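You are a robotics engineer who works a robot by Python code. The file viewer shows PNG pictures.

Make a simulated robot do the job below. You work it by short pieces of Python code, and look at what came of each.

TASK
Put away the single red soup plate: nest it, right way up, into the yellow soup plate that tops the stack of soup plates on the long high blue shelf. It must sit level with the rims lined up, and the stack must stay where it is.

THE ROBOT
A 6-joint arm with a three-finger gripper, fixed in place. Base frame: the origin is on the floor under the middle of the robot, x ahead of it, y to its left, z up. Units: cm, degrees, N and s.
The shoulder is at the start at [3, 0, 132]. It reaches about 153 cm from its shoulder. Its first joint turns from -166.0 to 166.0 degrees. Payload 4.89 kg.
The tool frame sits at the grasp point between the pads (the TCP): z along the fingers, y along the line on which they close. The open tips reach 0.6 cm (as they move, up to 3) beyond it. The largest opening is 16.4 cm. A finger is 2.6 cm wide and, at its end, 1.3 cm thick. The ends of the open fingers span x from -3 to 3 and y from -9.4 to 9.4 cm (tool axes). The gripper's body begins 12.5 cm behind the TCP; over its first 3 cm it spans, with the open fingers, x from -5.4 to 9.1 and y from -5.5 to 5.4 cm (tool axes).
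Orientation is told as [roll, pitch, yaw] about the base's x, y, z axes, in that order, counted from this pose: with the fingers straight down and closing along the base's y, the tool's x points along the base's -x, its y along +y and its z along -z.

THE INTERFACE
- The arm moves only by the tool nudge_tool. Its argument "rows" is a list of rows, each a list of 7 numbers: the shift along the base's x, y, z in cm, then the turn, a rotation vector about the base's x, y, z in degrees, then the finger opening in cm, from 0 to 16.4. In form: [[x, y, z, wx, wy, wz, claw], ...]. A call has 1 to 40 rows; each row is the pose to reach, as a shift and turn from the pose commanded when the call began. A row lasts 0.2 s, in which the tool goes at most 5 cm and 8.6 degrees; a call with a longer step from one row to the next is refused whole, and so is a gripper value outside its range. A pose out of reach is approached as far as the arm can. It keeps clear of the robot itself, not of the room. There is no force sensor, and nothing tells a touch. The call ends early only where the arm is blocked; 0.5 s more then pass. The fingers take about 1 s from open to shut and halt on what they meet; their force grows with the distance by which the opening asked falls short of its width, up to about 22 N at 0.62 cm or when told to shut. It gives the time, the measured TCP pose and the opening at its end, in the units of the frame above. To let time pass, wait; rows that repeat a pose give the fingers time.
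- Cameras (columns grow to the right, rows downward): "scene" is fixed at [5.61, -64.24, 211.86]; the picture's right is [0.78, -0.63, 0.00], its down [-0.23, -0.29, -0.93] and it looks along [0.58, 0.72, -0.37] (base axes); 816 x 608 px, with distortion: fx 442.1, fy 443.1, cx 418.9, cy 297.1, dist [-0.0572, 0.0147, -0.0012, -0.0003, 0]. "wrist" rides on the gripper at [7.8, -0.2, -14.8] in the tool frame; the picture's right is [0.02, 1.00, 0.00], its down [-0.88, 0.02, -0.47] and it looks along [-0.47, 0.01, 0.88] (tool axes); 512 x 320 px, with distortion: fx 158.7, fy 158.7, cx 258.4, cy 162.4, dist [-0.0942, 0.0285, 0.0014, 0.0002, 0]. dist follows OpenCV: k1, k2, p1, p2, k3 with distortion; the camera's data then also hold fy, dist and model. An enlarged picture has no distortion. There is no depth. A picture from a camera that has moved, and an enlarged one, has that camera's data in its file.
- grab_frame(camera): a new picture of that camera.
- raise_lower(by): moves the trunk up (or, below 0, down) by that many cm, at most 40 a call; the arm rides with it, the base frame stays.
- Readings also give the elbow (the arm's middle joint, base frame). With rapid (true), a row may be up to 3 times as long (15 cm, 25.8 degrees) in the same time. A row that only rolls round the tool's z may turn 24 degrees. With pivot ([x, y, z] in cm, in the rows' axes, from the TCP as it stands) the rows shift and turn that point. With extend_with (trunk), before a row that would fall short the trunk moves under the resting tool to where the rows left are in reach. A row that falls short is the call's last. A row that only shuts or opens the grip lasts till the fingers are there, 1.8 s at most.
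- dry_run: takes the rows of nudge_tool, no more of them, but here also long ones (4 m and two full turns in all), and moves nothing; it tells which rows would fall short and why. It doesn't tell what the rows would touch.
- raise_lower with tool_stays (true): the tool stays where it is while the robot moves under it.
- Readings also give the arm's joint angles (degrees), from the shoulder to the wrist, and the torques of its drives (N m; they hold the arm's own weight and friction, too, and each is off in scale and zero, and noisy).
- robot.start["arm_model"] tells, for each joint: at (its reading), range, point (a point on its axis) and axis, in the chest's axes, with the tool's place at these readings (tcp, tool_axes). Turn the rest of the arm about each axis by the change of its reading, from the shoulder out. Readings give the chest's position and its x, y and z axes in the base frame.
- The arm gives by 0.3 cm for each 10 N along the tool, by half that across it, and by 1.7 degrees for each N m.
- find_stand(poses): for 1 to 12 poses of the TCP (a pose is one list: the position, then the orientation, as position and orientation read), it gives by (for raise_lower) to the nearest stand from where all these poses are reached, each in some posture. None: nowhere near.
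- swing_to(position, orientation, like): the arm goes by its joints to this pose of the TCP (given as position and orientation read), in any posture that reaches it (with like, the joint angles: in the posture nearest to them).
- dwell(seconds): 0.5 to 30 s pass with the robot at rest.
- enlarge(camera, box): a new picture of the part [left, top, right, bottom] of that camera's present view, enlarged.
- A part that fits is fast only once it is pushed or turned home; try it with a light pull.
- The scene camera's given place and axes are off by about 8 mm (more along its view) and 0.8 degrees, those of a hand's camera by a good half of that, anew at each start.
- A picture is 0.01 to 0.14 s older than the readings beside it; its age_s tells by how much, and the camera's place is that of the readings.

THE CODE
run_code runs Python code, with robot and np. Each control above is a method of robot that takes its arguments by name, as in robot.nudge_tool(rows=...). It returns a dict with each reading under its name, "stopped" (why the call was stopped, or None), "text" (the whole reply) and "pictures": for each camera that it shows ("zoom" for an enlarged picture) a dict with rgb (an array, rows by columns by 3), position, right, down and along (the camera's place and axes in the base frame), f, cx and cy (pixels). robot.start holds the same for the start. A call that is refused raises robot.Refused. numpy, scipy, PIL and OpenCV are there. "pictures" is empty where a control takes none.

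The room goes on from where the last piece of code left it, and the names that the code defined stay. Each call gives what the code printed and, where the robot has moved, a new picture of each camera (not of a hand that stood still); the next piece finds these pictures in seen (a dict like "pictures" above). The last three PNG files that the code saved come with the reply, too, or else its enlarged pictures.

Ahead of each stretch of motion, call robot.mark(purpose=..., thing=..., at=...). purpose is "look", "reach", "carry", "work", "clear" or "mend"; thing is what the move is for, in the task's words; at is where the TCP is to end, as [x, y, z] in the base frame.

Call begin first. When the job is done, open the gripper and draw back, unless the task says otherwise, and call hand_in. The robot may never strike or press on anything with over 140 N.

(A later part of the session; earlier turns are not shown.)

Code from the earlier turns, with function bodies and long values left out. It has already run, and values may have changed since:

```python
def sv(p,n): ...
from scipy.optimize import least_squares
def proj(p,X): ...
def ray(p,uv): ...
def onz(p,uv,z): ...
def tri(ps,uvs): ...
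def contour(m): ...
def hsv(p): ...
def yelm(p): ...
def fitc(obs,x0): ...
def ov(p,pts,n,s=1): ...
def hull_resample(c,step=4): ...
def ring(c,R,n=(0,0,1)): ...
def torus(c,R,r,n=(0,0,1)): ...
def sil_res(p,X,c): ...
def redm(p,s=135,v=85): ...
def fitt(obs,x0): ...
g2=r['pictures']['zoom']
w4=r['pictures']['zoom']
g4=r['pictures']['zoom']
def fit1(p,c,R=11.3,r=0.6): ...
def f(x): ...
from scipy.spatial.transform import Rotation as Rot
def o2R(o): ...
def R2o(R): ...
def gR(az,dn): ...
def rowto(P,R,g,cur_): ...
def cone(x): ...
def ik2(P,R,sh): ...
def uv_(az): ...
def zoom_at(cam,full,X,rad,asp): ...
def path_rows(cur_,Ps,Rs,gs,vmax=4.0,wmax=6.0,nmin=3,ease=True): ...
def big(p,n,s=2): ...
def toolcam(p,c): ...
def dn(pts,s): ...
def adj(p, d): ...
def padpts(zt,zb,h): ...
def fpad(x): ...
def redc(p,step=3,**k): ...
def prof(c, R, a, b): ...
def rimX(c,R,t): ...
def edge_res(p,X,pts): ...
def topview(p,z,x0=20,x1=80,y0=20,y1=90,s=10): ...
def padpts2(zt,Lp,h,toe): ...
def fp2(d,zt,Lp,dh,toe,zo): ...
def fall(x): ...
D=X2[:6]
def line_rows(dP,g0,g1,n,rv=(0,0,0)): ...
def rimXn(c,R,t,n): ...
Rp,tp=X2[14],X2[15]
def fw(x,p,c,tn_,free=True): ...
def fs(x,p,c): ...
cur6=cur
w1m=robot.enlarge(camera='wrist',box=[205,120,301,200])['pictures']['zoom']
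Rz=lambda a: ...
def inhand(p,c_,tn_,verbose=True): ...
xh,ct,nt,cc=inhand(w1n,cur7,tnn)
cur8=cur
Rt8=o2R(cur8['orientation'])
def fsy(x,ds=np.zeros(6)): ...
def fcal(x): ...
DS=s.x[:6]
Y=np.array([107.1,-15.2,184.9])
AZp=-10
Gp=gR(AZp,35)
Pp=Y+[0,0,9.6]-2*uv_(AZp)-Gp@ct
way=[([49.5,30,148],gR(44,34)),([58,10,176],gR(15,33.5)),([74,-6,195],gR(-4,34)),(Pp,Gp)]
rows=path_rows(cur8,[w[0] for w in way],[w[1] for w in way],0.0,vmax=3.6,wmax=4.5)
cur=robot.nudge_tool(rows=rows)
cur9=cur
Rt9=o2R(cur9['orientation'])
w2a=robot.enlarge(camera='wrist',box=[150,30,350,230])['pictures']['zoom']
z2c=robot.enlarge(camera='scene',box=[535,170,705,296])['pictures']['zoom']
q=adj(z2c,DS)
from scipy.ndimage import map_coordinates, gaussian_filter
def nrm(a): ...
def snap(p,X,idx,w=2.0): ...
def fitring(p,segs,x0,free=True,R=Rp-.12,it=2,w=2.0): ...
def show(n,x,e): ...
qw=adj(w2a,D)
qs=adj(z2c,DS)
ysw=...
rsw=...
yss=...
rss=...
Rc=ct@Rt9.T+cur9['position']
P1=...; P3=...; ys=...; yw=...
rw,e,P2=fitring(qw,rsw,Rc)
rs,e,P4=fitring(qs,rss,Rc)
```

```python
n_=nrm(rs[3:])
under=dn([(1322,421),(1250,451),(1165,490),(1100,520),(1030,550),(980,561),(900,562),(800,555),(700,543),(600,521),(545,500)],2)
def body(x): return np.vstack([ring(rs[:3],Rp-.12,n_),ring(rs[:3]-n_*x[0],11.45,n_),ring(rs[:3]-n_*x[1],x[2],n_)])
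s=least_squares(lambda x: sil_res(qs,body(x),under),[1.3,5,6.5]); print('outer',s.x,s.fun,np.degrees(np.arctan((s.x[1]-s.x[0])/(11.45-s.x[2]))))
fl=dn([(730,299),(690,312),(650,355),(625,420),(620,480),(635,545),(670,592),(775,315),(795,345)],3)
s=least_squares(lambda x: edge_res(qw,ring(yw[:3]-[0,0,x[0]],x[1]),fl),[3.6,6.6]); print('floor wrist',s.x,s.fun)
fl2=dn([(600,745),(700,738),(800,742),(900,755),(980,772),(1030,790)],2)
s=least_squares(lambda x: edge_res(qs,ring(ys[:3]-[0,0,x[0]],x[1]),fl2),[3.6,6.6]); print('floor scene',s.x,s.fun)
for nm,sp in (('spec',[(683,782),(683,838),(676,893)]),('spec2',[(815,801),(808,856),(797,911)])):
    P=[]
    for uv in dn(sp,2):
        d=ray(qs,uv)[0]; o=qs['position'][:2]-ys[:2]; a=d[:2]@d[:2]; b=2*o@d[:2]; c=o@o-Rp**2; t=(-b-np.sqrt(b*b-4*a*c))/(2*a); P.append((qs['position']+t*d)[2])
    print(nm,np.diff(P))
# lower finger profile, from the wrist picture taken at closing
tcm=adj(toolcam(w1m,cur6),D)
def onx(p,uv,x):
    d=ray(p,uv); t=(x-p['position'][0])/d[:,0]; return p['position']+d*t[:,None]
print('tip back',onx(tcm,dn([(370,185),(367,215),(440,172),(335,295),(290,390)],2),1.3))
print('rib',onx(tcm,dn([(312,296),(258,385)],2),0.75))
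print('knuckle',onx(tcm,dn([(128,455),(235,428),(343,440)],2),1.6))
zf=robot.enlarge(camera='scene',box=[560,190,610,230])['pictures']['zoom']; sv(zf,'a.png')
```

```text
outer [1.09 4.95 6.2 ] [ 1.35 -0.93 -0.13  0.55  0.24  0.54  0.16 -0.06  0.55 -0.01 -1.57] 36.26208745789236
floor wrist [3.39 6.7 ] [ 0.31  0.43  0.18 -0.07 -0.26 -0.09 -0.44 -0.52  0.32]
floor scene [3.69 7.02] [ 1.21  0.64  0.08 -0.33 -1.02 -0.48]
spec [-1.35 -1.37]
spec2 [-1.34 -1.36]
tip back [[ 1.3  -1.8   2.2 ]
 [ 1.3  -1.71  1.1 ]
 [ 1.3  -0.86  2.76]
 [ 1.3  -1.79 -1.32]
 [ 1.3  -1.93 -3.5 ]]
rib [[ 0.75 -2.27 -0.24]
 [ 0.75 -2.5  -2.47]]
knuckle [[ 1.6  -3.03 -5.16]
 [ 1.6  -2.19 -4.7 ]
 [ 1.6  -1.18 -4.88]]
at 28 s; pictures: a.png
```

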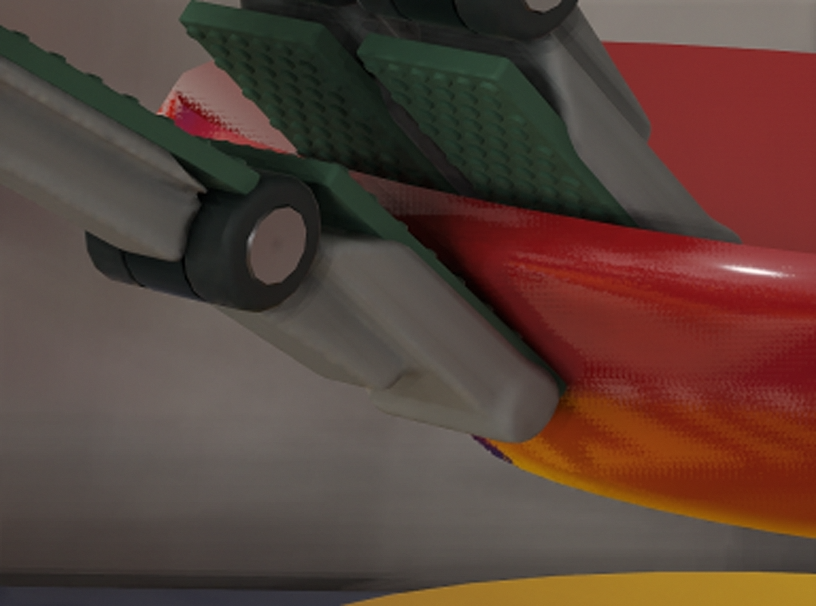

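```python
def plate_pose(beta,shift,dz=0,Yc=None):
    # nested pose shifted to the far side, turned about the yellow plate's far edge
    u=uv_(AZp); left=np.cross([0,0,1],u); Rb=Rot.from_rotvec(left*beta,degrees=True).as_matrix()
    piv=Yc+11.5*u; c=Yc+[0,0,1.35]+shift*u
    return piv+Rb@(c-piv)+[0,0,dz], Rb@[0,0,1.]
def tool_for(c,n,c_now,n_now,P_now,R_now):
    ax=np.cross(n_now,n); dR=Rot.from_rotvec(ax/np.linalg.norm(ax)*np.arcsin(np.linalg.norm(ax))).as_matrix()
    return c+dR@(np.array(P_now)-c_now), dR@R_now
def ygap(X,Yc):
    r=np.linalg.norm(X[:,:2]-Yc[:2],axis=1); z=X[:,2]-Yc[2]
    g=np.minimum(z+3.55,(z-(r-11.52)*0.734)*0.806); return np.where(r<11.6,g,np.hypot(r-11.6,np.maximum(z,0)))
def finger(g):
    h=g/2; pr=[(-h-1.15,2.6),(-h-1.3,2.2),(-h-1.3,1.5),(-h-1.3,.8),(-h-1.3,0),(-h-1.3,-1)]; rib=[(-h-1.65,-.1),(-h-1.75,-1),(-h-1.85,-2.5),(-h-2.4,-4.7)]
    return np.array([(x_,y_,z_) for y_,z_ in pr for x_ in (-1.2,0,1.2)]+[(x_,y_,z_) for y_,z_ in rib for x_ in (-.7,.7)])
def redunder(c,n): return np.vstack([ring(c-n*(1.09+a*3.86),11.45-a*5.25,n) for a in np.linspace(0,1,25)])
Yc=yw[:3].copy(); c_now=Yc-np.array([2.34,-0.51,-9.51]); n_now=nrm(np.radians([2.5,-1.87]))
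for b,sh in ((3,.3),(3.5,.3),(4,.3),(4.5,.3),(4,.1),(5,.3)):
    c,n=plate_pose(b,sh,0,Yc); P,R=tool_for(c,n,c_now,n_now,cur9['position'],Rt9)
    print(b,sh,'c',c-Yc,'tcp',P,R2o(R),'plate gap %.2f finger gap %.2f'%(ygap(redunder(c,n),Yc).min(),ygap(finger(1.28)@R.T+P,Yc).min()))
c,n=plate_pose(4,.3,1.3,Yc); P,R=tool_for(c,n,c_now,n_now,cur9['position'],Rt9)
P0=np.array(cur9['position']); dP=P-P0; rv=Rot.from_matrix(R@Rt9.T).as_rotvec(degrees=True)
ah=[.15,.42,.7,.9,1,1,1]; av=[.06,.2,.4,.61,.8,.93,1]
rows=[[float(v) for v in [dP[0]*a,dP[1]*a,dP[2]*b,*(rv*a),0]] for a,b in zip(ah,av)]
print(dP,rv)
```

```text
3 0.3 c [ 0.38 -0.07  1.93] tcp [ 96.81 -13.47 186.77] [ 54.28  -0.7  -99.83] plate gap 0.07 finger gap -0.12
3.5 0.3 c [ 0.4  -0.07  2.03] tcp [ 96.83 -13.47 186.96] [ 53.78  -0.7  -99.81] plate gap 0.07 finger gap 0.04
4 0.3 c [ 0.42 -0.07  2.13] tcp [ 96.84 -13.48 187.15] [ 53.28  -0.7  -99.8 ] plate gap 0.07 finger gap 0.18
4.5 0.3 c [ 0.43 -0.08  2.22] tcp [ 96.86 -13.48 187.34] [ 52.78  -0.7  -99.79] plate gap 0.07 finger gap 0.33
4 0.1 c [ 0.22 -0.04  2.14] tcp [ 96.65 -13.44 187.16] [ 53.28  -0.7  -99.8 ] plate gap 0.18 finger gap 0.08
5 0.3 c [ 0.45 -0.08  2.32] tcp [ 96.88 -13.49 187.53] [ 52.28  -0.69 -99.78] plate gap 0.07 finger gap 0.47
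[ 2.74 -0.61 -5.86] [-1.17  1.44  0.1 ]
at 28 s; pictures: none, as the robot has not moved
```

```python
robot.mark(purpose='carry',thing='red soup plate',at=[96.84,-13.48,187.15])
cur=robot.nudge_tool(rows=rows); print(cur['text']); cur10=cur; Rt10=o2R(cur10['orientation'])
w2b=robot.enlarge(camera='wrist',box=[170,30,350,220])['pictures']['zoom']
z2d=robot.enlarge(camera='scene',box=[545,190,695,296])['pictures']['zoom']
ct=(rw[:3]-cur9['position'])@Rt9; nt=nrm(rw[3:])@Rt9
qw=adj(w2b,D); ov(w2b,[proj(qw,ring(ct,Rp-.12,nt)@Rt10.T+cur10['position'])[::3],proj(qw,ring(yw[:3],Rp-.12))[::3]],'a.png',3)
qs=adj(z2d,DS); ov(z2d,[proj(qs,ring(ct,Rp-.12,nt)@Rt10.T+cur10['position']+rs[:3]-rw[:3])[::3],proj(qs,ring(ys[:3],Rp-.12))[::3]],'b.png',2)
```

```text
clock: 29.8
position: [96.85, -13.64, 188.39]
orientation: [53.8, -1.3, -100.0]
grip_width: 1.28
joint angles: [7.3, 8.2, 0.0, 73.6, -4.9, 36.4, 94.5]
joint torques: [0.41, -40.38, 0.35, -36.1, -0.34, -4.58, 0.03]
elbow: [11.53, -1.18, 190.44]
joints allow a turn about the tool's z of: [80.0, -260.0]
trunk travel left (down, up): [-36.7, 2.3]
chest position: [0.04, 0.07, 131.92]
chest axes: [[1.0, 0.0, -0.0002], [0.0, 1.0, 0.0001], [0.0002, -0.0001, 1.0]]
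at 30 s; pictures: scene, wrist, a.png, b.png
```

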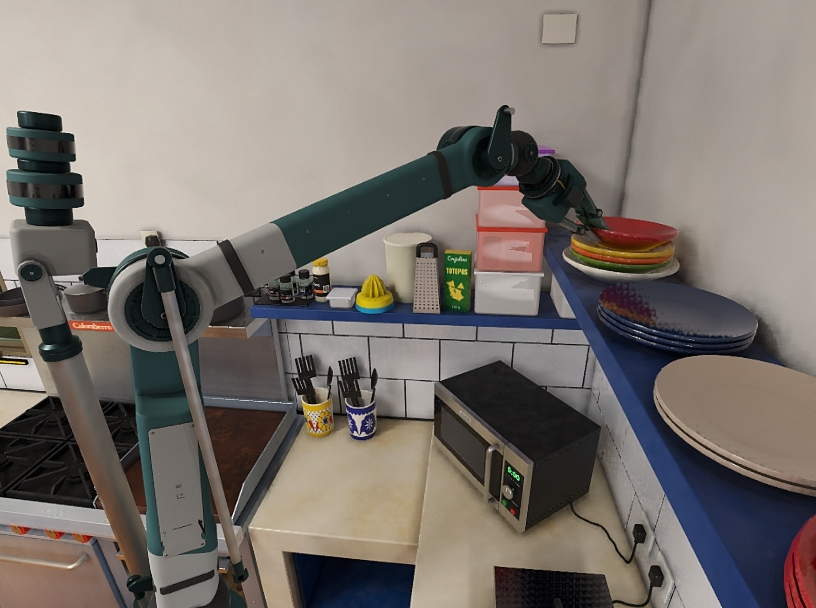

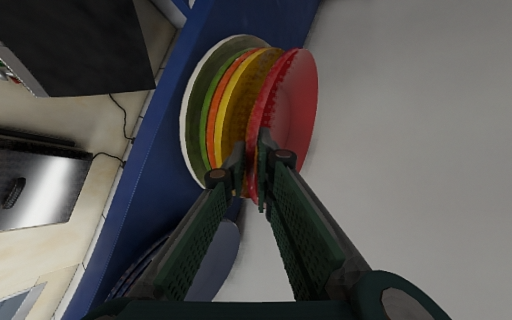

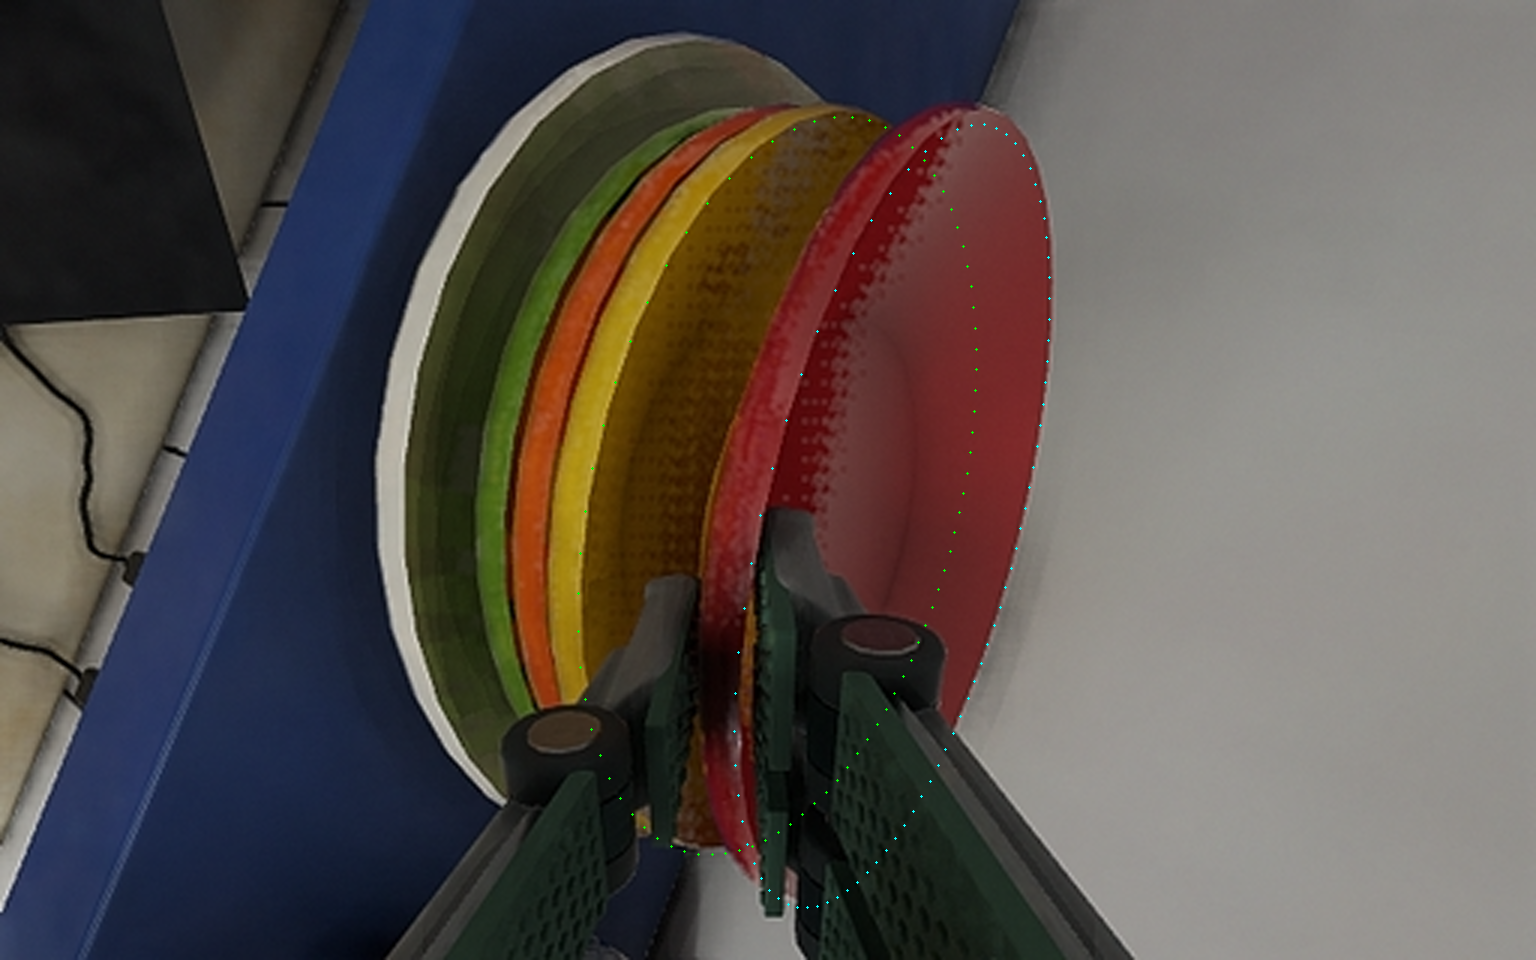

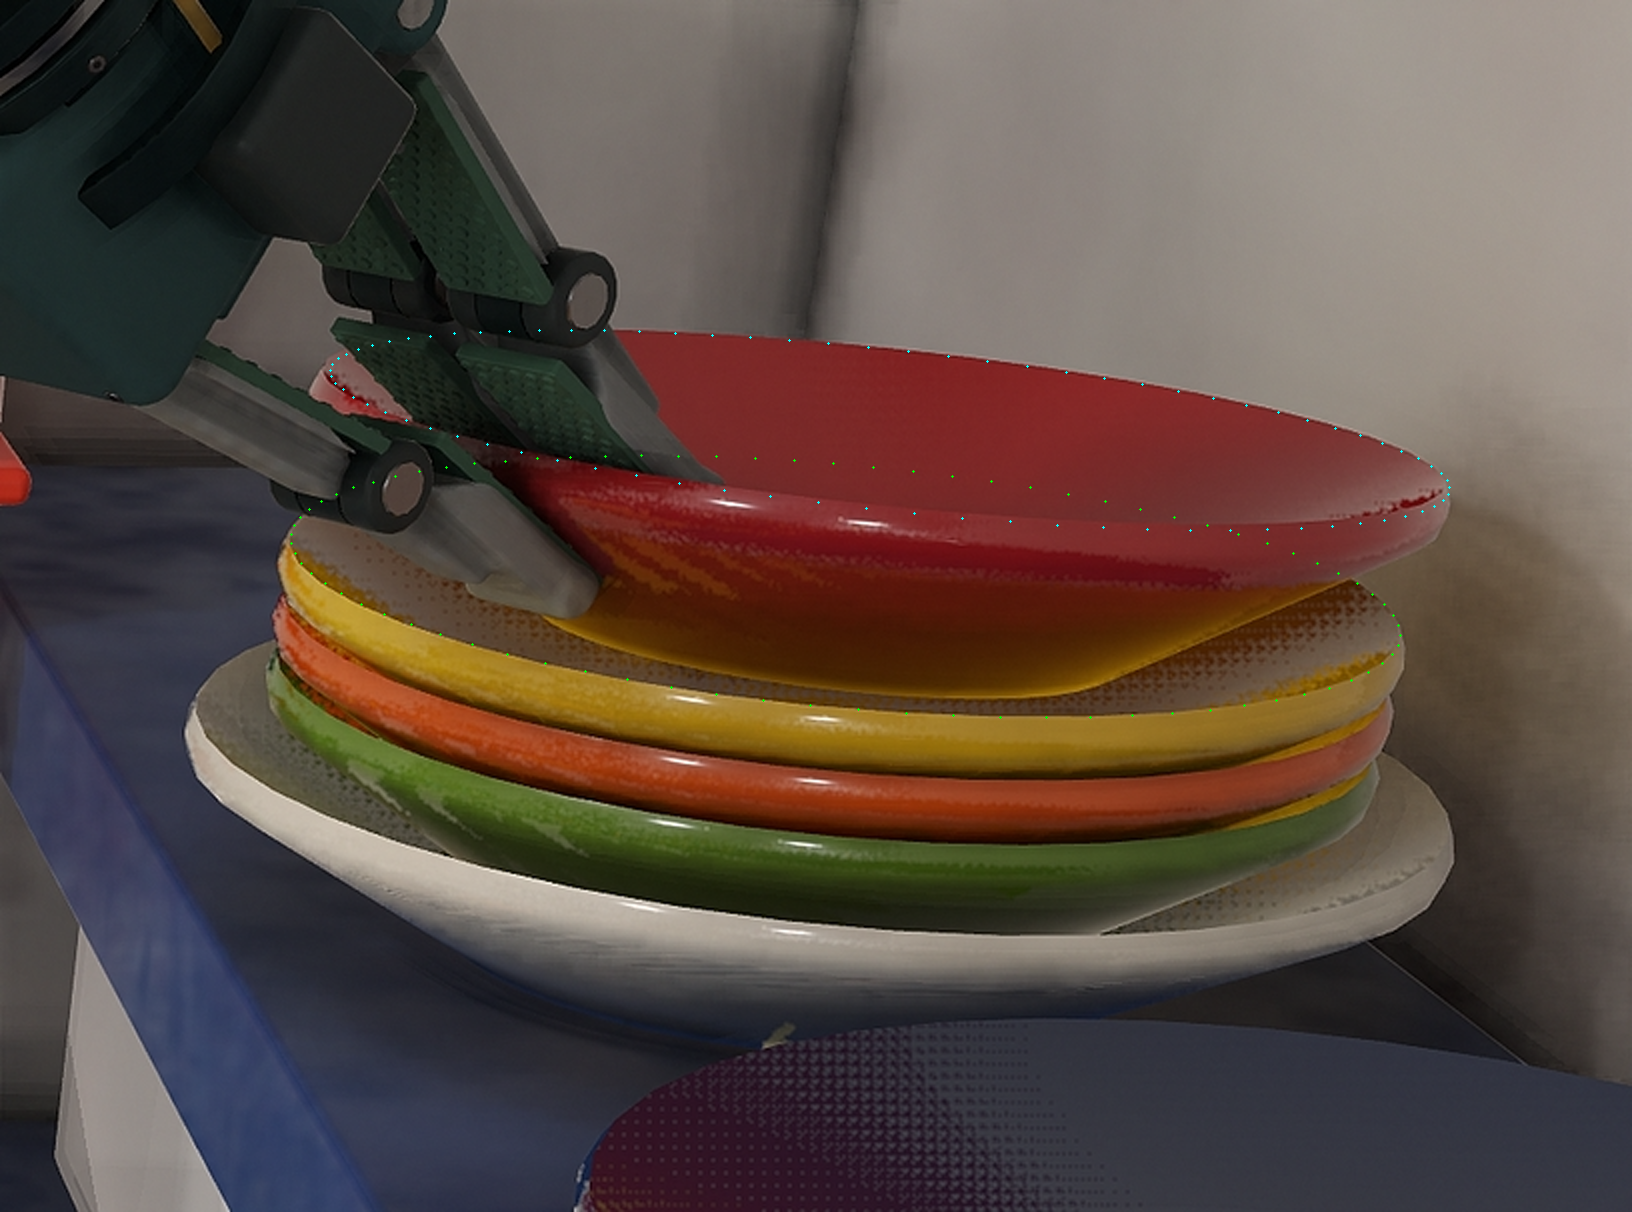

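```python
ysw=[dn([(790,124),(735,168),(680,238),(630,340),(597,460),(583,560),(583,660)],3),dn([(835,106),(865,111),(885,122)],3),dn([(675,843),(695,848),(715,847)],3)]
rsw=[dn([(985,108),(1020,128),(1043,180),(1053,270),(1048,380),(1030,500),(1000,620),(960,725)],3),dn([(935,128),(895,172),(850,255),(812,345),(785,435),(770,505)],3)]
yss=[dn([(340,592),(440,634),(600,676),(750,700),(900,713),(1050,717),(1200,710),(1310,692)],2),dn([(1358,585),(1385,606),(1398,624)],2)]
rss=[dn([(640,331),(750,335),(900,349),(1100,376),(1280,411),(1400,450),(1440,476)],2),dn([(570,463),(720,485),(850,502),(1000,516),(1150,524),(1300,523),(1390,513)],2)]
Rc=ct@Rt10.T+cur10['position']
yw2,e,P1=fitring(qw,ysw,yw[:3],False);show('Y wrist',yw2,e)
t_,e,_=fitring(qw,ysw,yw[:3],True);show('Y wrist free',t_,e)
rw2,e,P2=fitring(qw,rsw,Rc);show('R wrist',rw2,e)
rs2,e,P4=fitring(qs,rss,Rc);show('R scene',rs2,e)
print('wrist diff',rw2[:3]-yw2[:3],'scene diff',rs2[:3]-ys[:3],'scene move',rs2[:3]-rs[:3])
c,n=plate_pose(4,.3,0,yw2[:3]); print('goal',c-yw2[:3],np.degrees(n[:2]/n[2]))
# scene: transverse offsets are the sure ones
d=(ys[:3]-qs['position']);d/=np.linalg.norm(d); h=np.cross(d,[0,0,1]);h/=np.linalg.norm(h); v=np.cross(h,d)
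for nm,x_ in (('wrist',rw2[:3]-yw2[:3]),('scene',rs2[:3]-ys[:3]),('goal',c-yw2[:3])): print(nm,'along,right,up',np.array([x_@d,x_@h,x_@v]))
ov(w2b,[P1,P2],'a.png',3)
```

```text
Y wrist [107.1  -15.39 185.3 ] [] res 0.53
Y wrist free [107.07 -15.37 185.16] [ 0.57 -0.73] res 0.49
R wrist [107.41 -15.55 188.79] [ 3.82 -0.17] res 0.23
R scene [107.37 -15.14 188.42] [3.56 0.15] res 0.35
wrist diff [ 0.3  -0.17  3.48] scene diff [ 0.25 -0.1   3.59] scene move [ 2.52 -0.72 -5.93]
goal [ 0.42 -0.07  2.13] [ 3.95 -0.7 ]
wrist along,right,up [-0.62  0.29  3.43]
scene along,right,up [-0.67  0.2   3.54]
goal along,right,up [-0.17  0.25  2.15]
at 30 s; pictures: a.png
```

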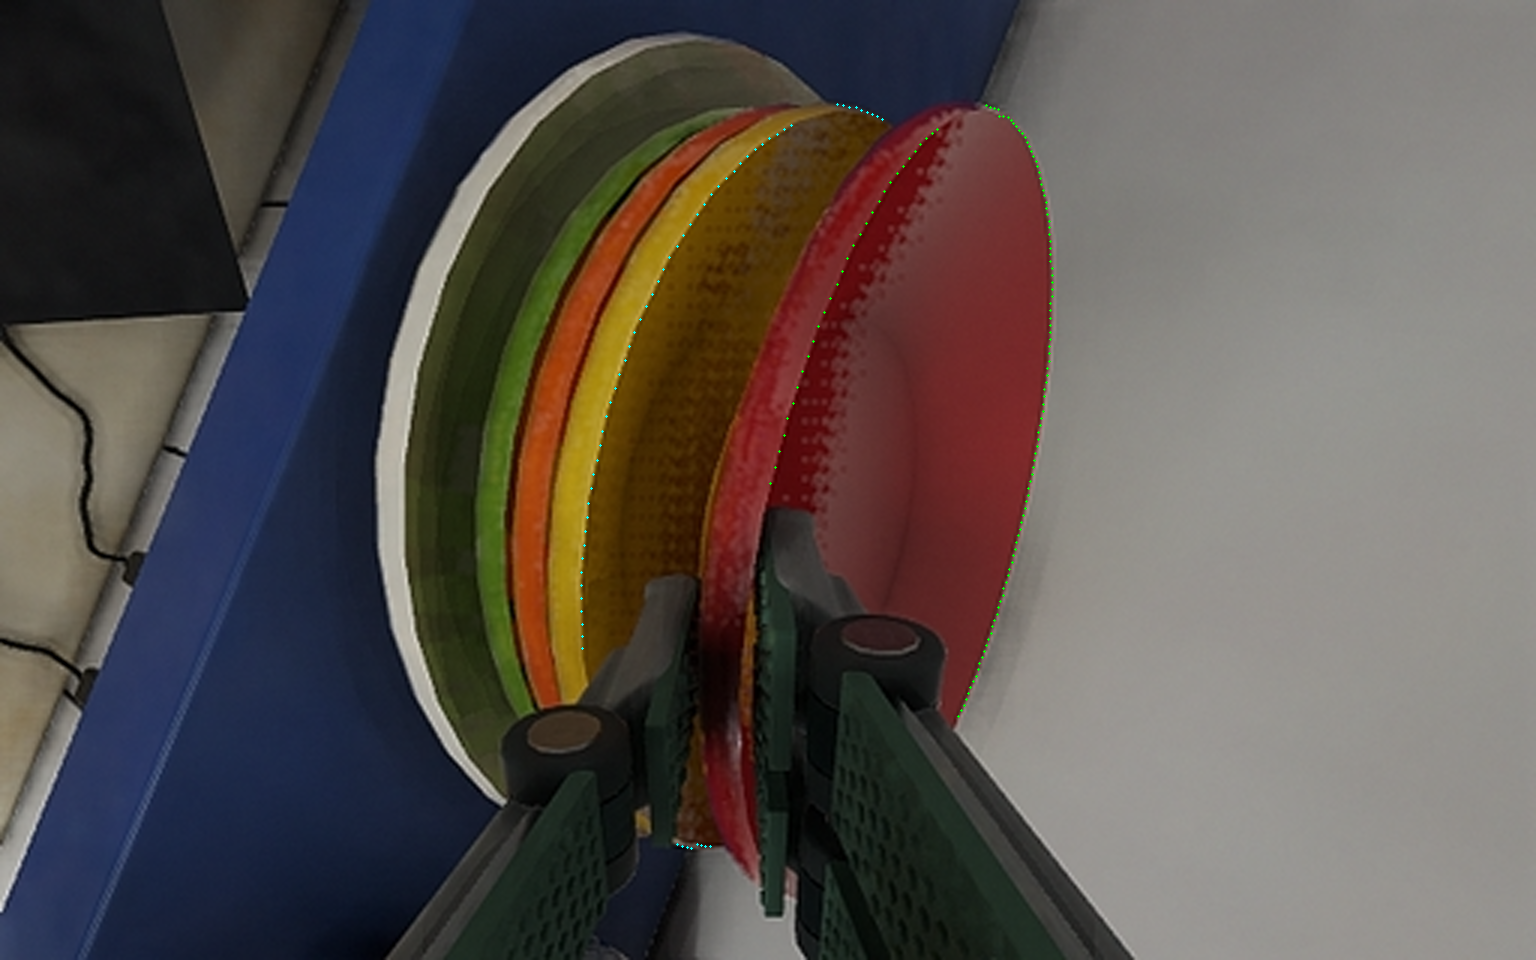

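```python
Yc=yw2[:3]; c_now=Yc+[0.28,-0.14,3.53]; n_now=nrm(np.radians([3.65,-0.1]))
c,n=plate_pose(4,.28,0,Yc); P,R=tool_for(c,n,c_now,n_now,cur10['position'],Rt10)
dP=P-cur10['position']; rv=Rot.from_matrix(R@Rt10.T).as_rotvec(degrees=True); print(dP,rv,ygap(finger(1.28)@R.T+P,Yc).min())
cur=robot.nudge_tool(rows=line_rows(dP,None,0,4,rv)); print(cur['text']); cur11=cur; Rt11=o2R(cur11['orientation'])
w2c=robot.enlarge(camera='wrist',box=[170,30,350,220])['pictures']['zoom']; big(w2c,'a.png',3)
z2e=robot.enlarge(camera='scene',box=[545,190,695,296])['pictures']['zoom']
qs=adj(z2e,DS); ov(z2e,[proj(qs,ring(ys[:3]+c-Yc,Rp-.12,n))[::3],proj(qs,ring(ys[:3],Rp-.12))[::3]],'b.png',2)
w2d=robot.enlarge(camera='wrist',box=[200,120,296,200])['pictures']['zoom']; big(w2d,'c.png',2)
```

```text
[ 0.11  0.08 -1.33] [ 0.59  0.29 -0.04] 0.1325670568141886
clock: 30.9
position: [97.07, -13.5, 187.02]
orientation: [53.4, -1.2, -99.9]
grip_width: 1.28
joint angles: [7.2, 7.9, 0.0, 75.0, -4.9, 36.7, 94.7]
joint torques: [0.48, -39.68, -0.43, -37.0, -0.17, -4.53, 0.0]
elbow: [11.02, -1.01, 190.43]
joints allow a turn about the tool's z of: [80.0, -260.0]
trunk travel left (down, up): [-36.7, 2.3]
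chest position: [0.04, 0.07, 131.92]
chest axes: [[1.0, 0.0, -0.0002], [0.0, 1.0, 0.0001], [0.0002, -0.0001, 1.0]]
at 31 s; pictures: scene, wrist, a.png, b.png, c.png
```

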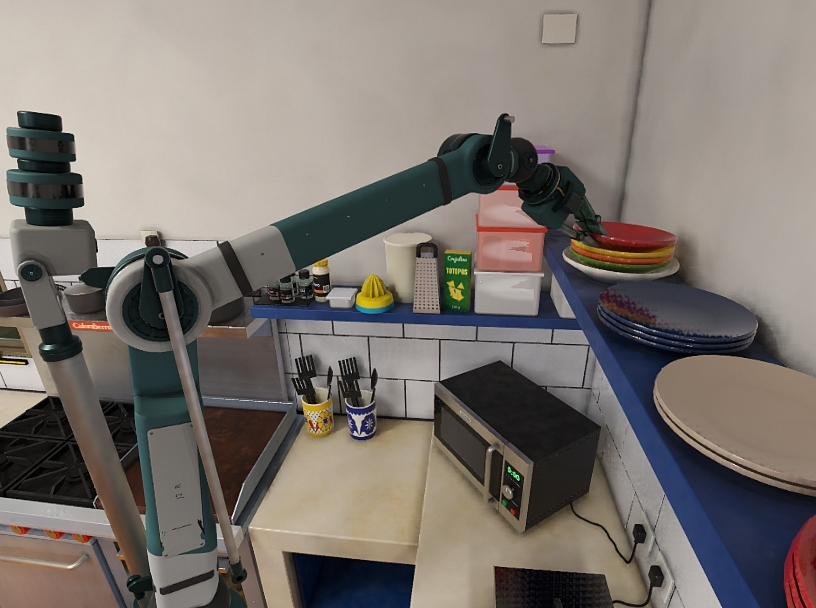

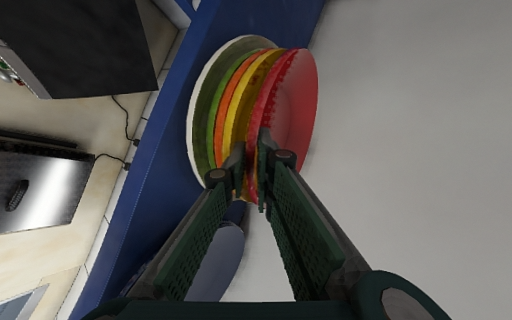

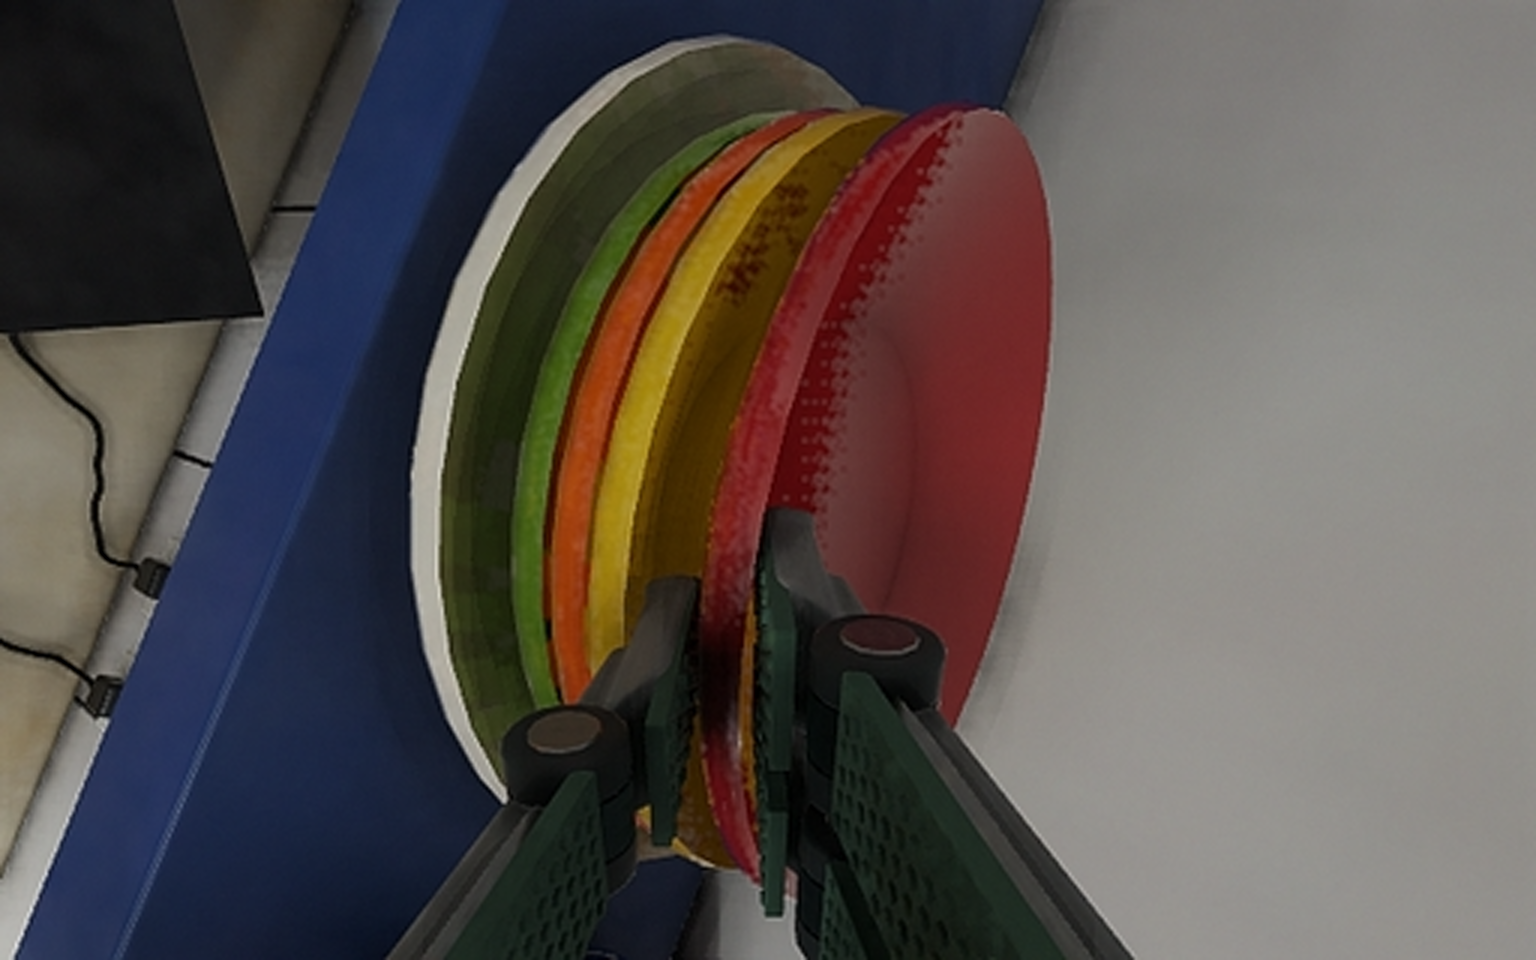

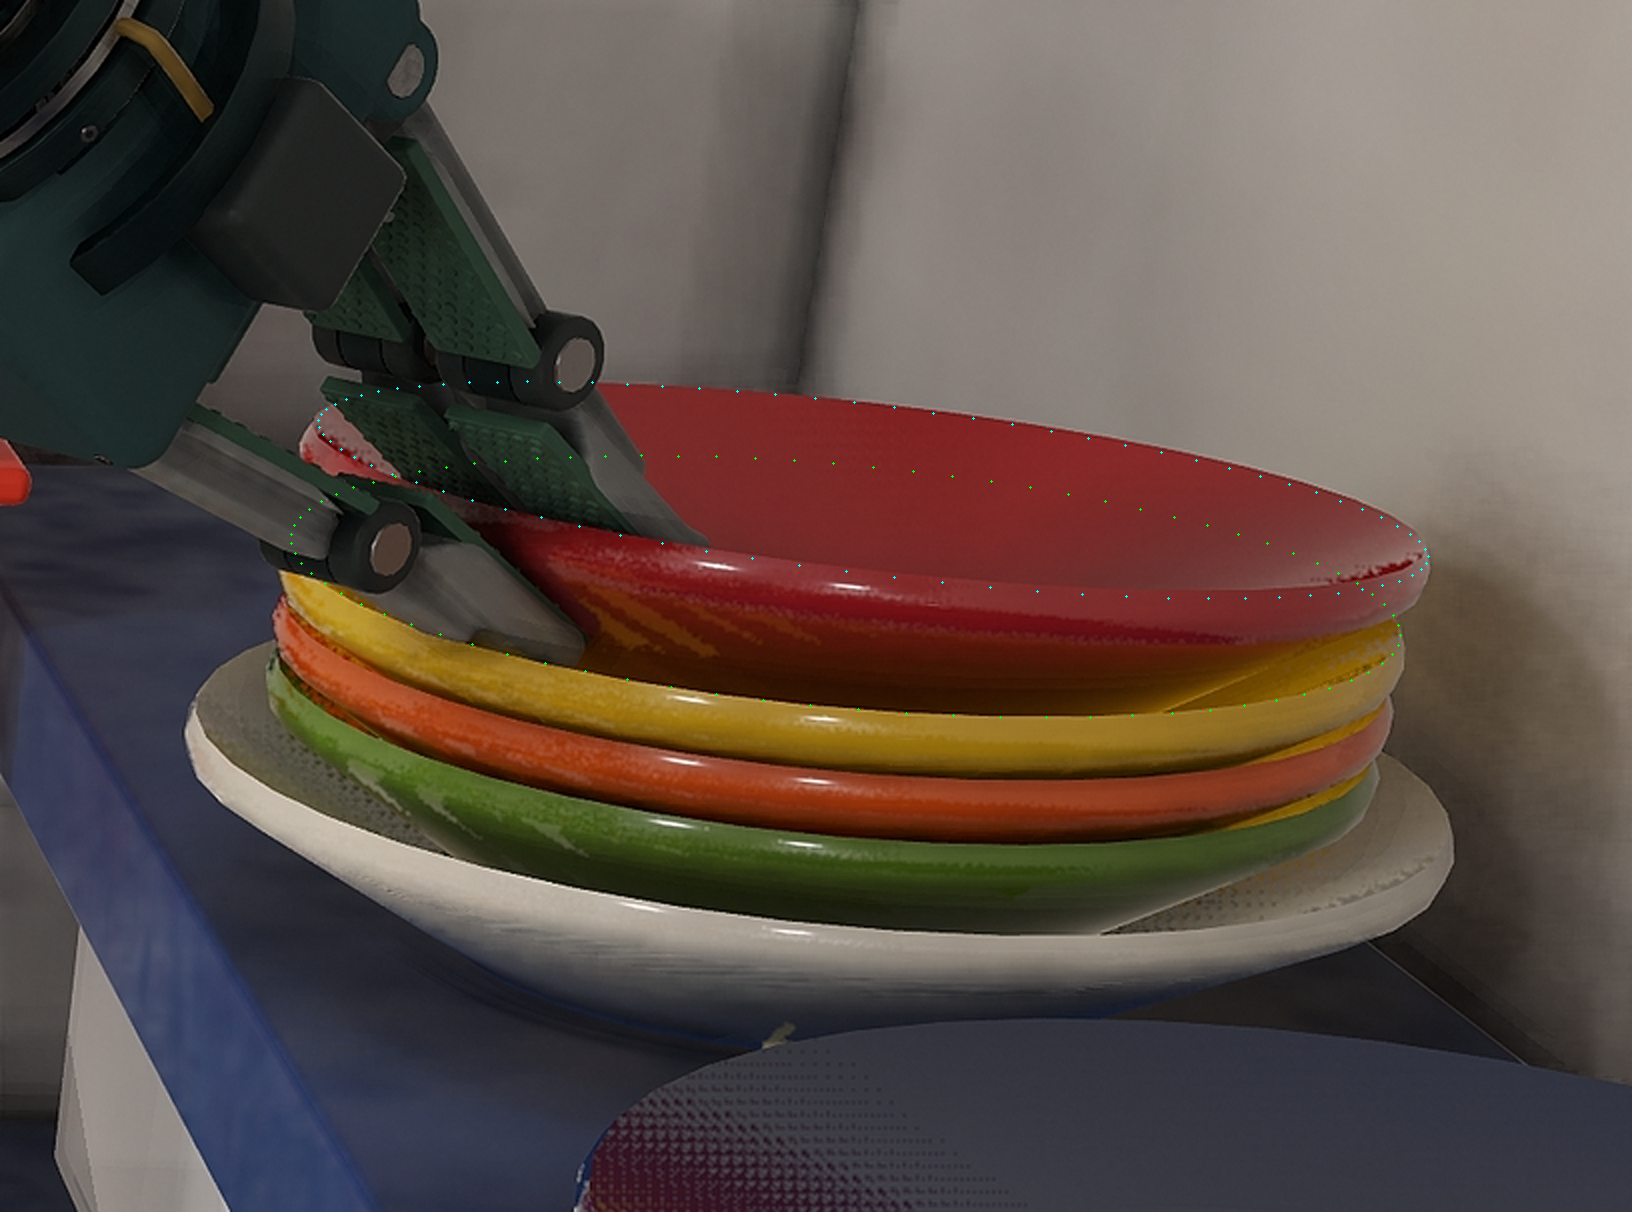

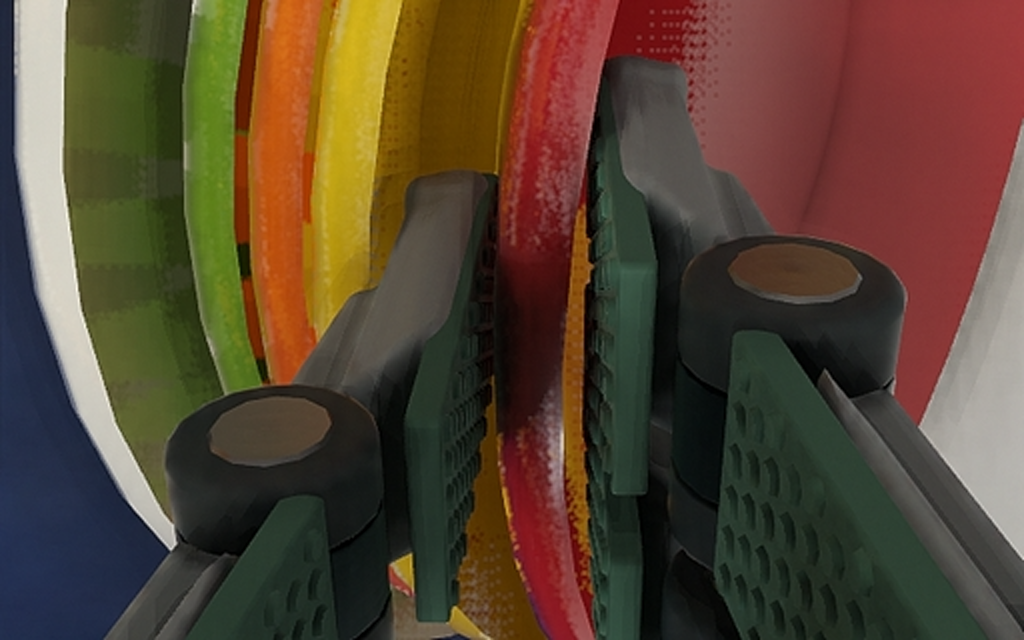

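```python
up=Rt11[:,1]; back=-Rt11[:,2]
robot.mark(purpose='clear',thing='red soup plate',at=[float(v) for v in cur11['position']+back*6.5+up*0.2])
rows=[[*(up*a),0,0,0,2.2] for a in (0.03,0.1,0.17,0.2)]
cur=robot.nudge_tool(rows=[[float(v) for v in r_] for r_ in rows]); print(cur['text']); cur12=cur
z2f=robot.enlarge(camera='scene',box=[545,190,695,296])['pictures']['zoom']
qs=adj(z2f,DS); ov(z2f,[proj(qs,ring(ys[:3]+c-Yc,Rp-.12,n))[::3],proj(qs,ring(ys[:3],Rp-.12))[::3]],'a.png',2)
w2e=robot.enlarge(camera='wrist',box=[200,120,296,200])['pictures']['zoom']; big(w2e,'b.png',2)
```

```text
clock: 32.4
position: [96.94, -13.55, 187.34]
orientation: [53.4, -1.0, -100.0]
grip_width: 2.11
joint angles: [7.3, 8.1, 0.0, 74.6, -4.5, 36.7, 94.4]
joint torques: [0.47, -40.56, -0.32, -31.06, -0.13, -0.89, -0.08]
elbow: [10.87, -0.94, 190.61]
joints allow a turn about the tool's z of: [70.0, -260.0]
trunk travel left (down, up): [-36.7, 2.3]
chest position: [0.02, 0.08, 131.92]
chest axes: [[1.0, 0.0, 0.0], [0.0, 1.0, 0.0], [0.0, 0.0, 1.0]]
at 32 s; pictures: scene, wrist, a.png, b.png
```

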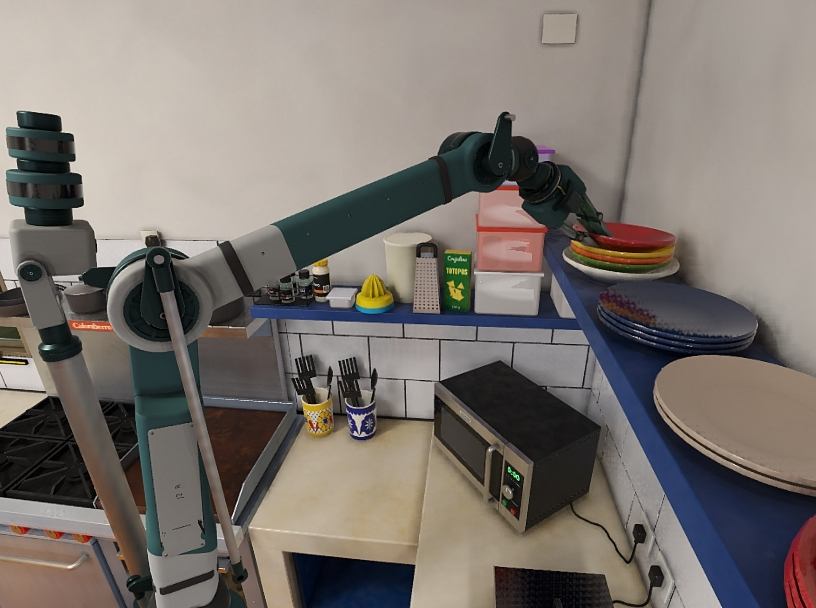

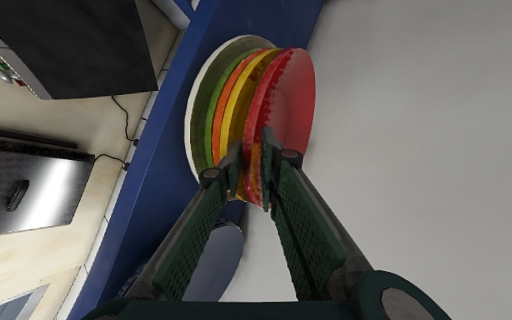

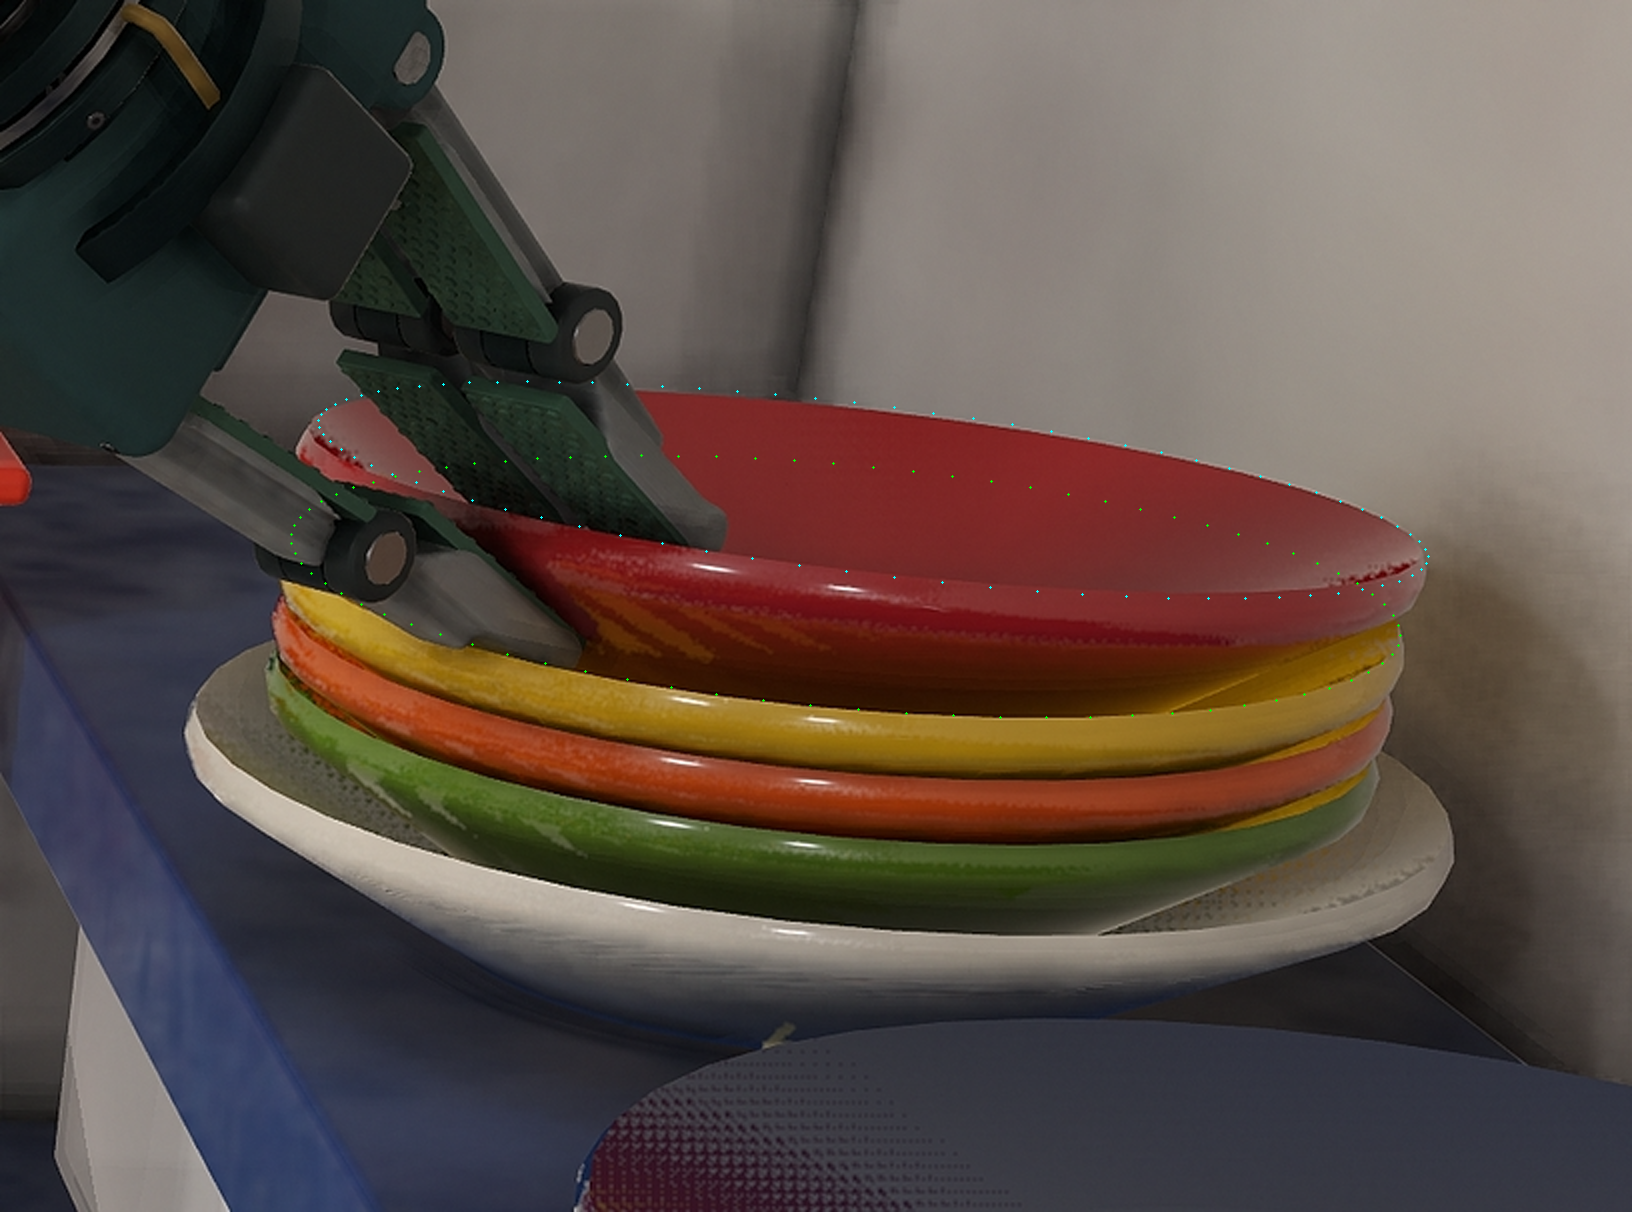

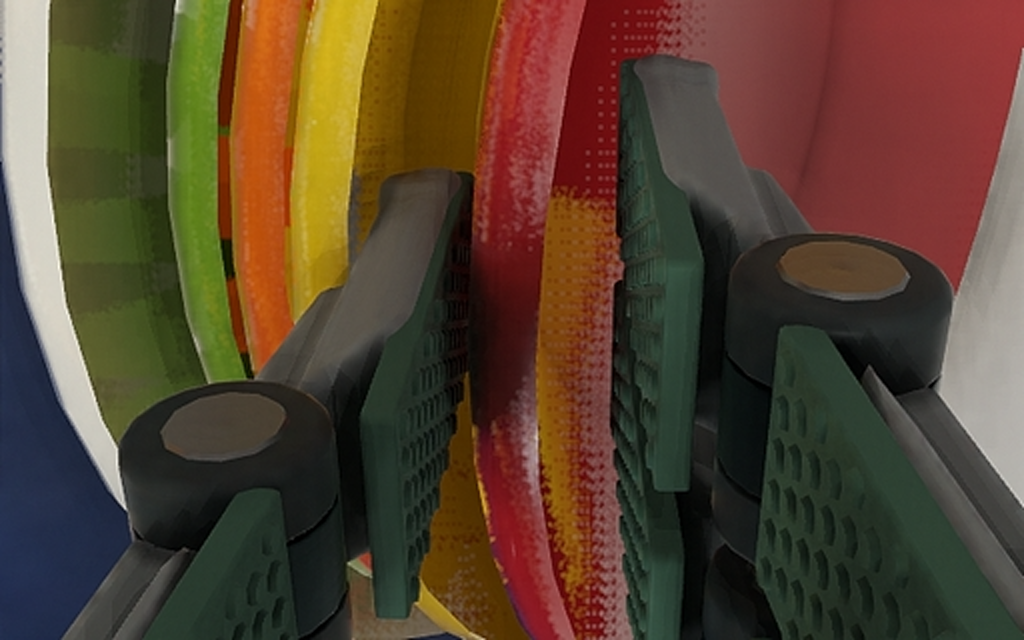

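```python
Rt12=o2R(cur12['orientation'])
yz=[(0.12,-0.15),(0.18,-0.55),(0.18,-1.05),(0.15,-1.55),(0.08,-1.95),(-0.1,-2.3),(-0.35,-2.6),(-0.6,-2.95),(-0.7,-3.5),(-0.65,-4.5),(-0.45,-5.9),(-0.3,-7.0)]
rows=[[float(v) for v in [*(Rt12@np.array([0,a,b])),0,0,0,2.2]] for a,b in yz]
cur=robot.nudge_tool(rows=rows); print(cur['text']); cur13=cur
z2g=robot.enlarge(camera='scene',box=[545,190,695,296])['pictures']['zoom']
qs=adj(z2g,DS); ov(z2g,[proj(qs,ring(ys[:3]+[0,0,1.35],Rp-.12))[::3],proj(qs,ring(ys[:3],Rp-.12))[::3]],'a.png',2)
w2f=robot.enlarge(camera='wrist',box=[170,30,350,200])['pictures']['zoom']; big(w2f,'b.png',3)
```

```text
clock: 35.2
position: [91.33, -12.46, 191.09]
orientation: [53.4, -1.1, -99.9]
grip_width: 2.22
joint angles: [7.1, 3.5, 0.0, 71.0, -4.9, 36.7, 94.8]
joint torques: [0.11, -35.69, -0.22, -33.11, -0.13, -2.47, 0.05]
elbow: [6.8, -0.27, 190.84]
joints allow a turn about the tool's z of: [70.0, -260.0]
trunk travel left (down, up): [-36.7, 2.3]
chest position: [0.05, 0.08, 131.92]
chest axes: [[1.0, 0.0, -0.0002], [0.0, 1.0, 0.0], [0.0002, 0.0, 1.0]]
at 35 s; pictures: scene, wrist, a.png, b.png
```

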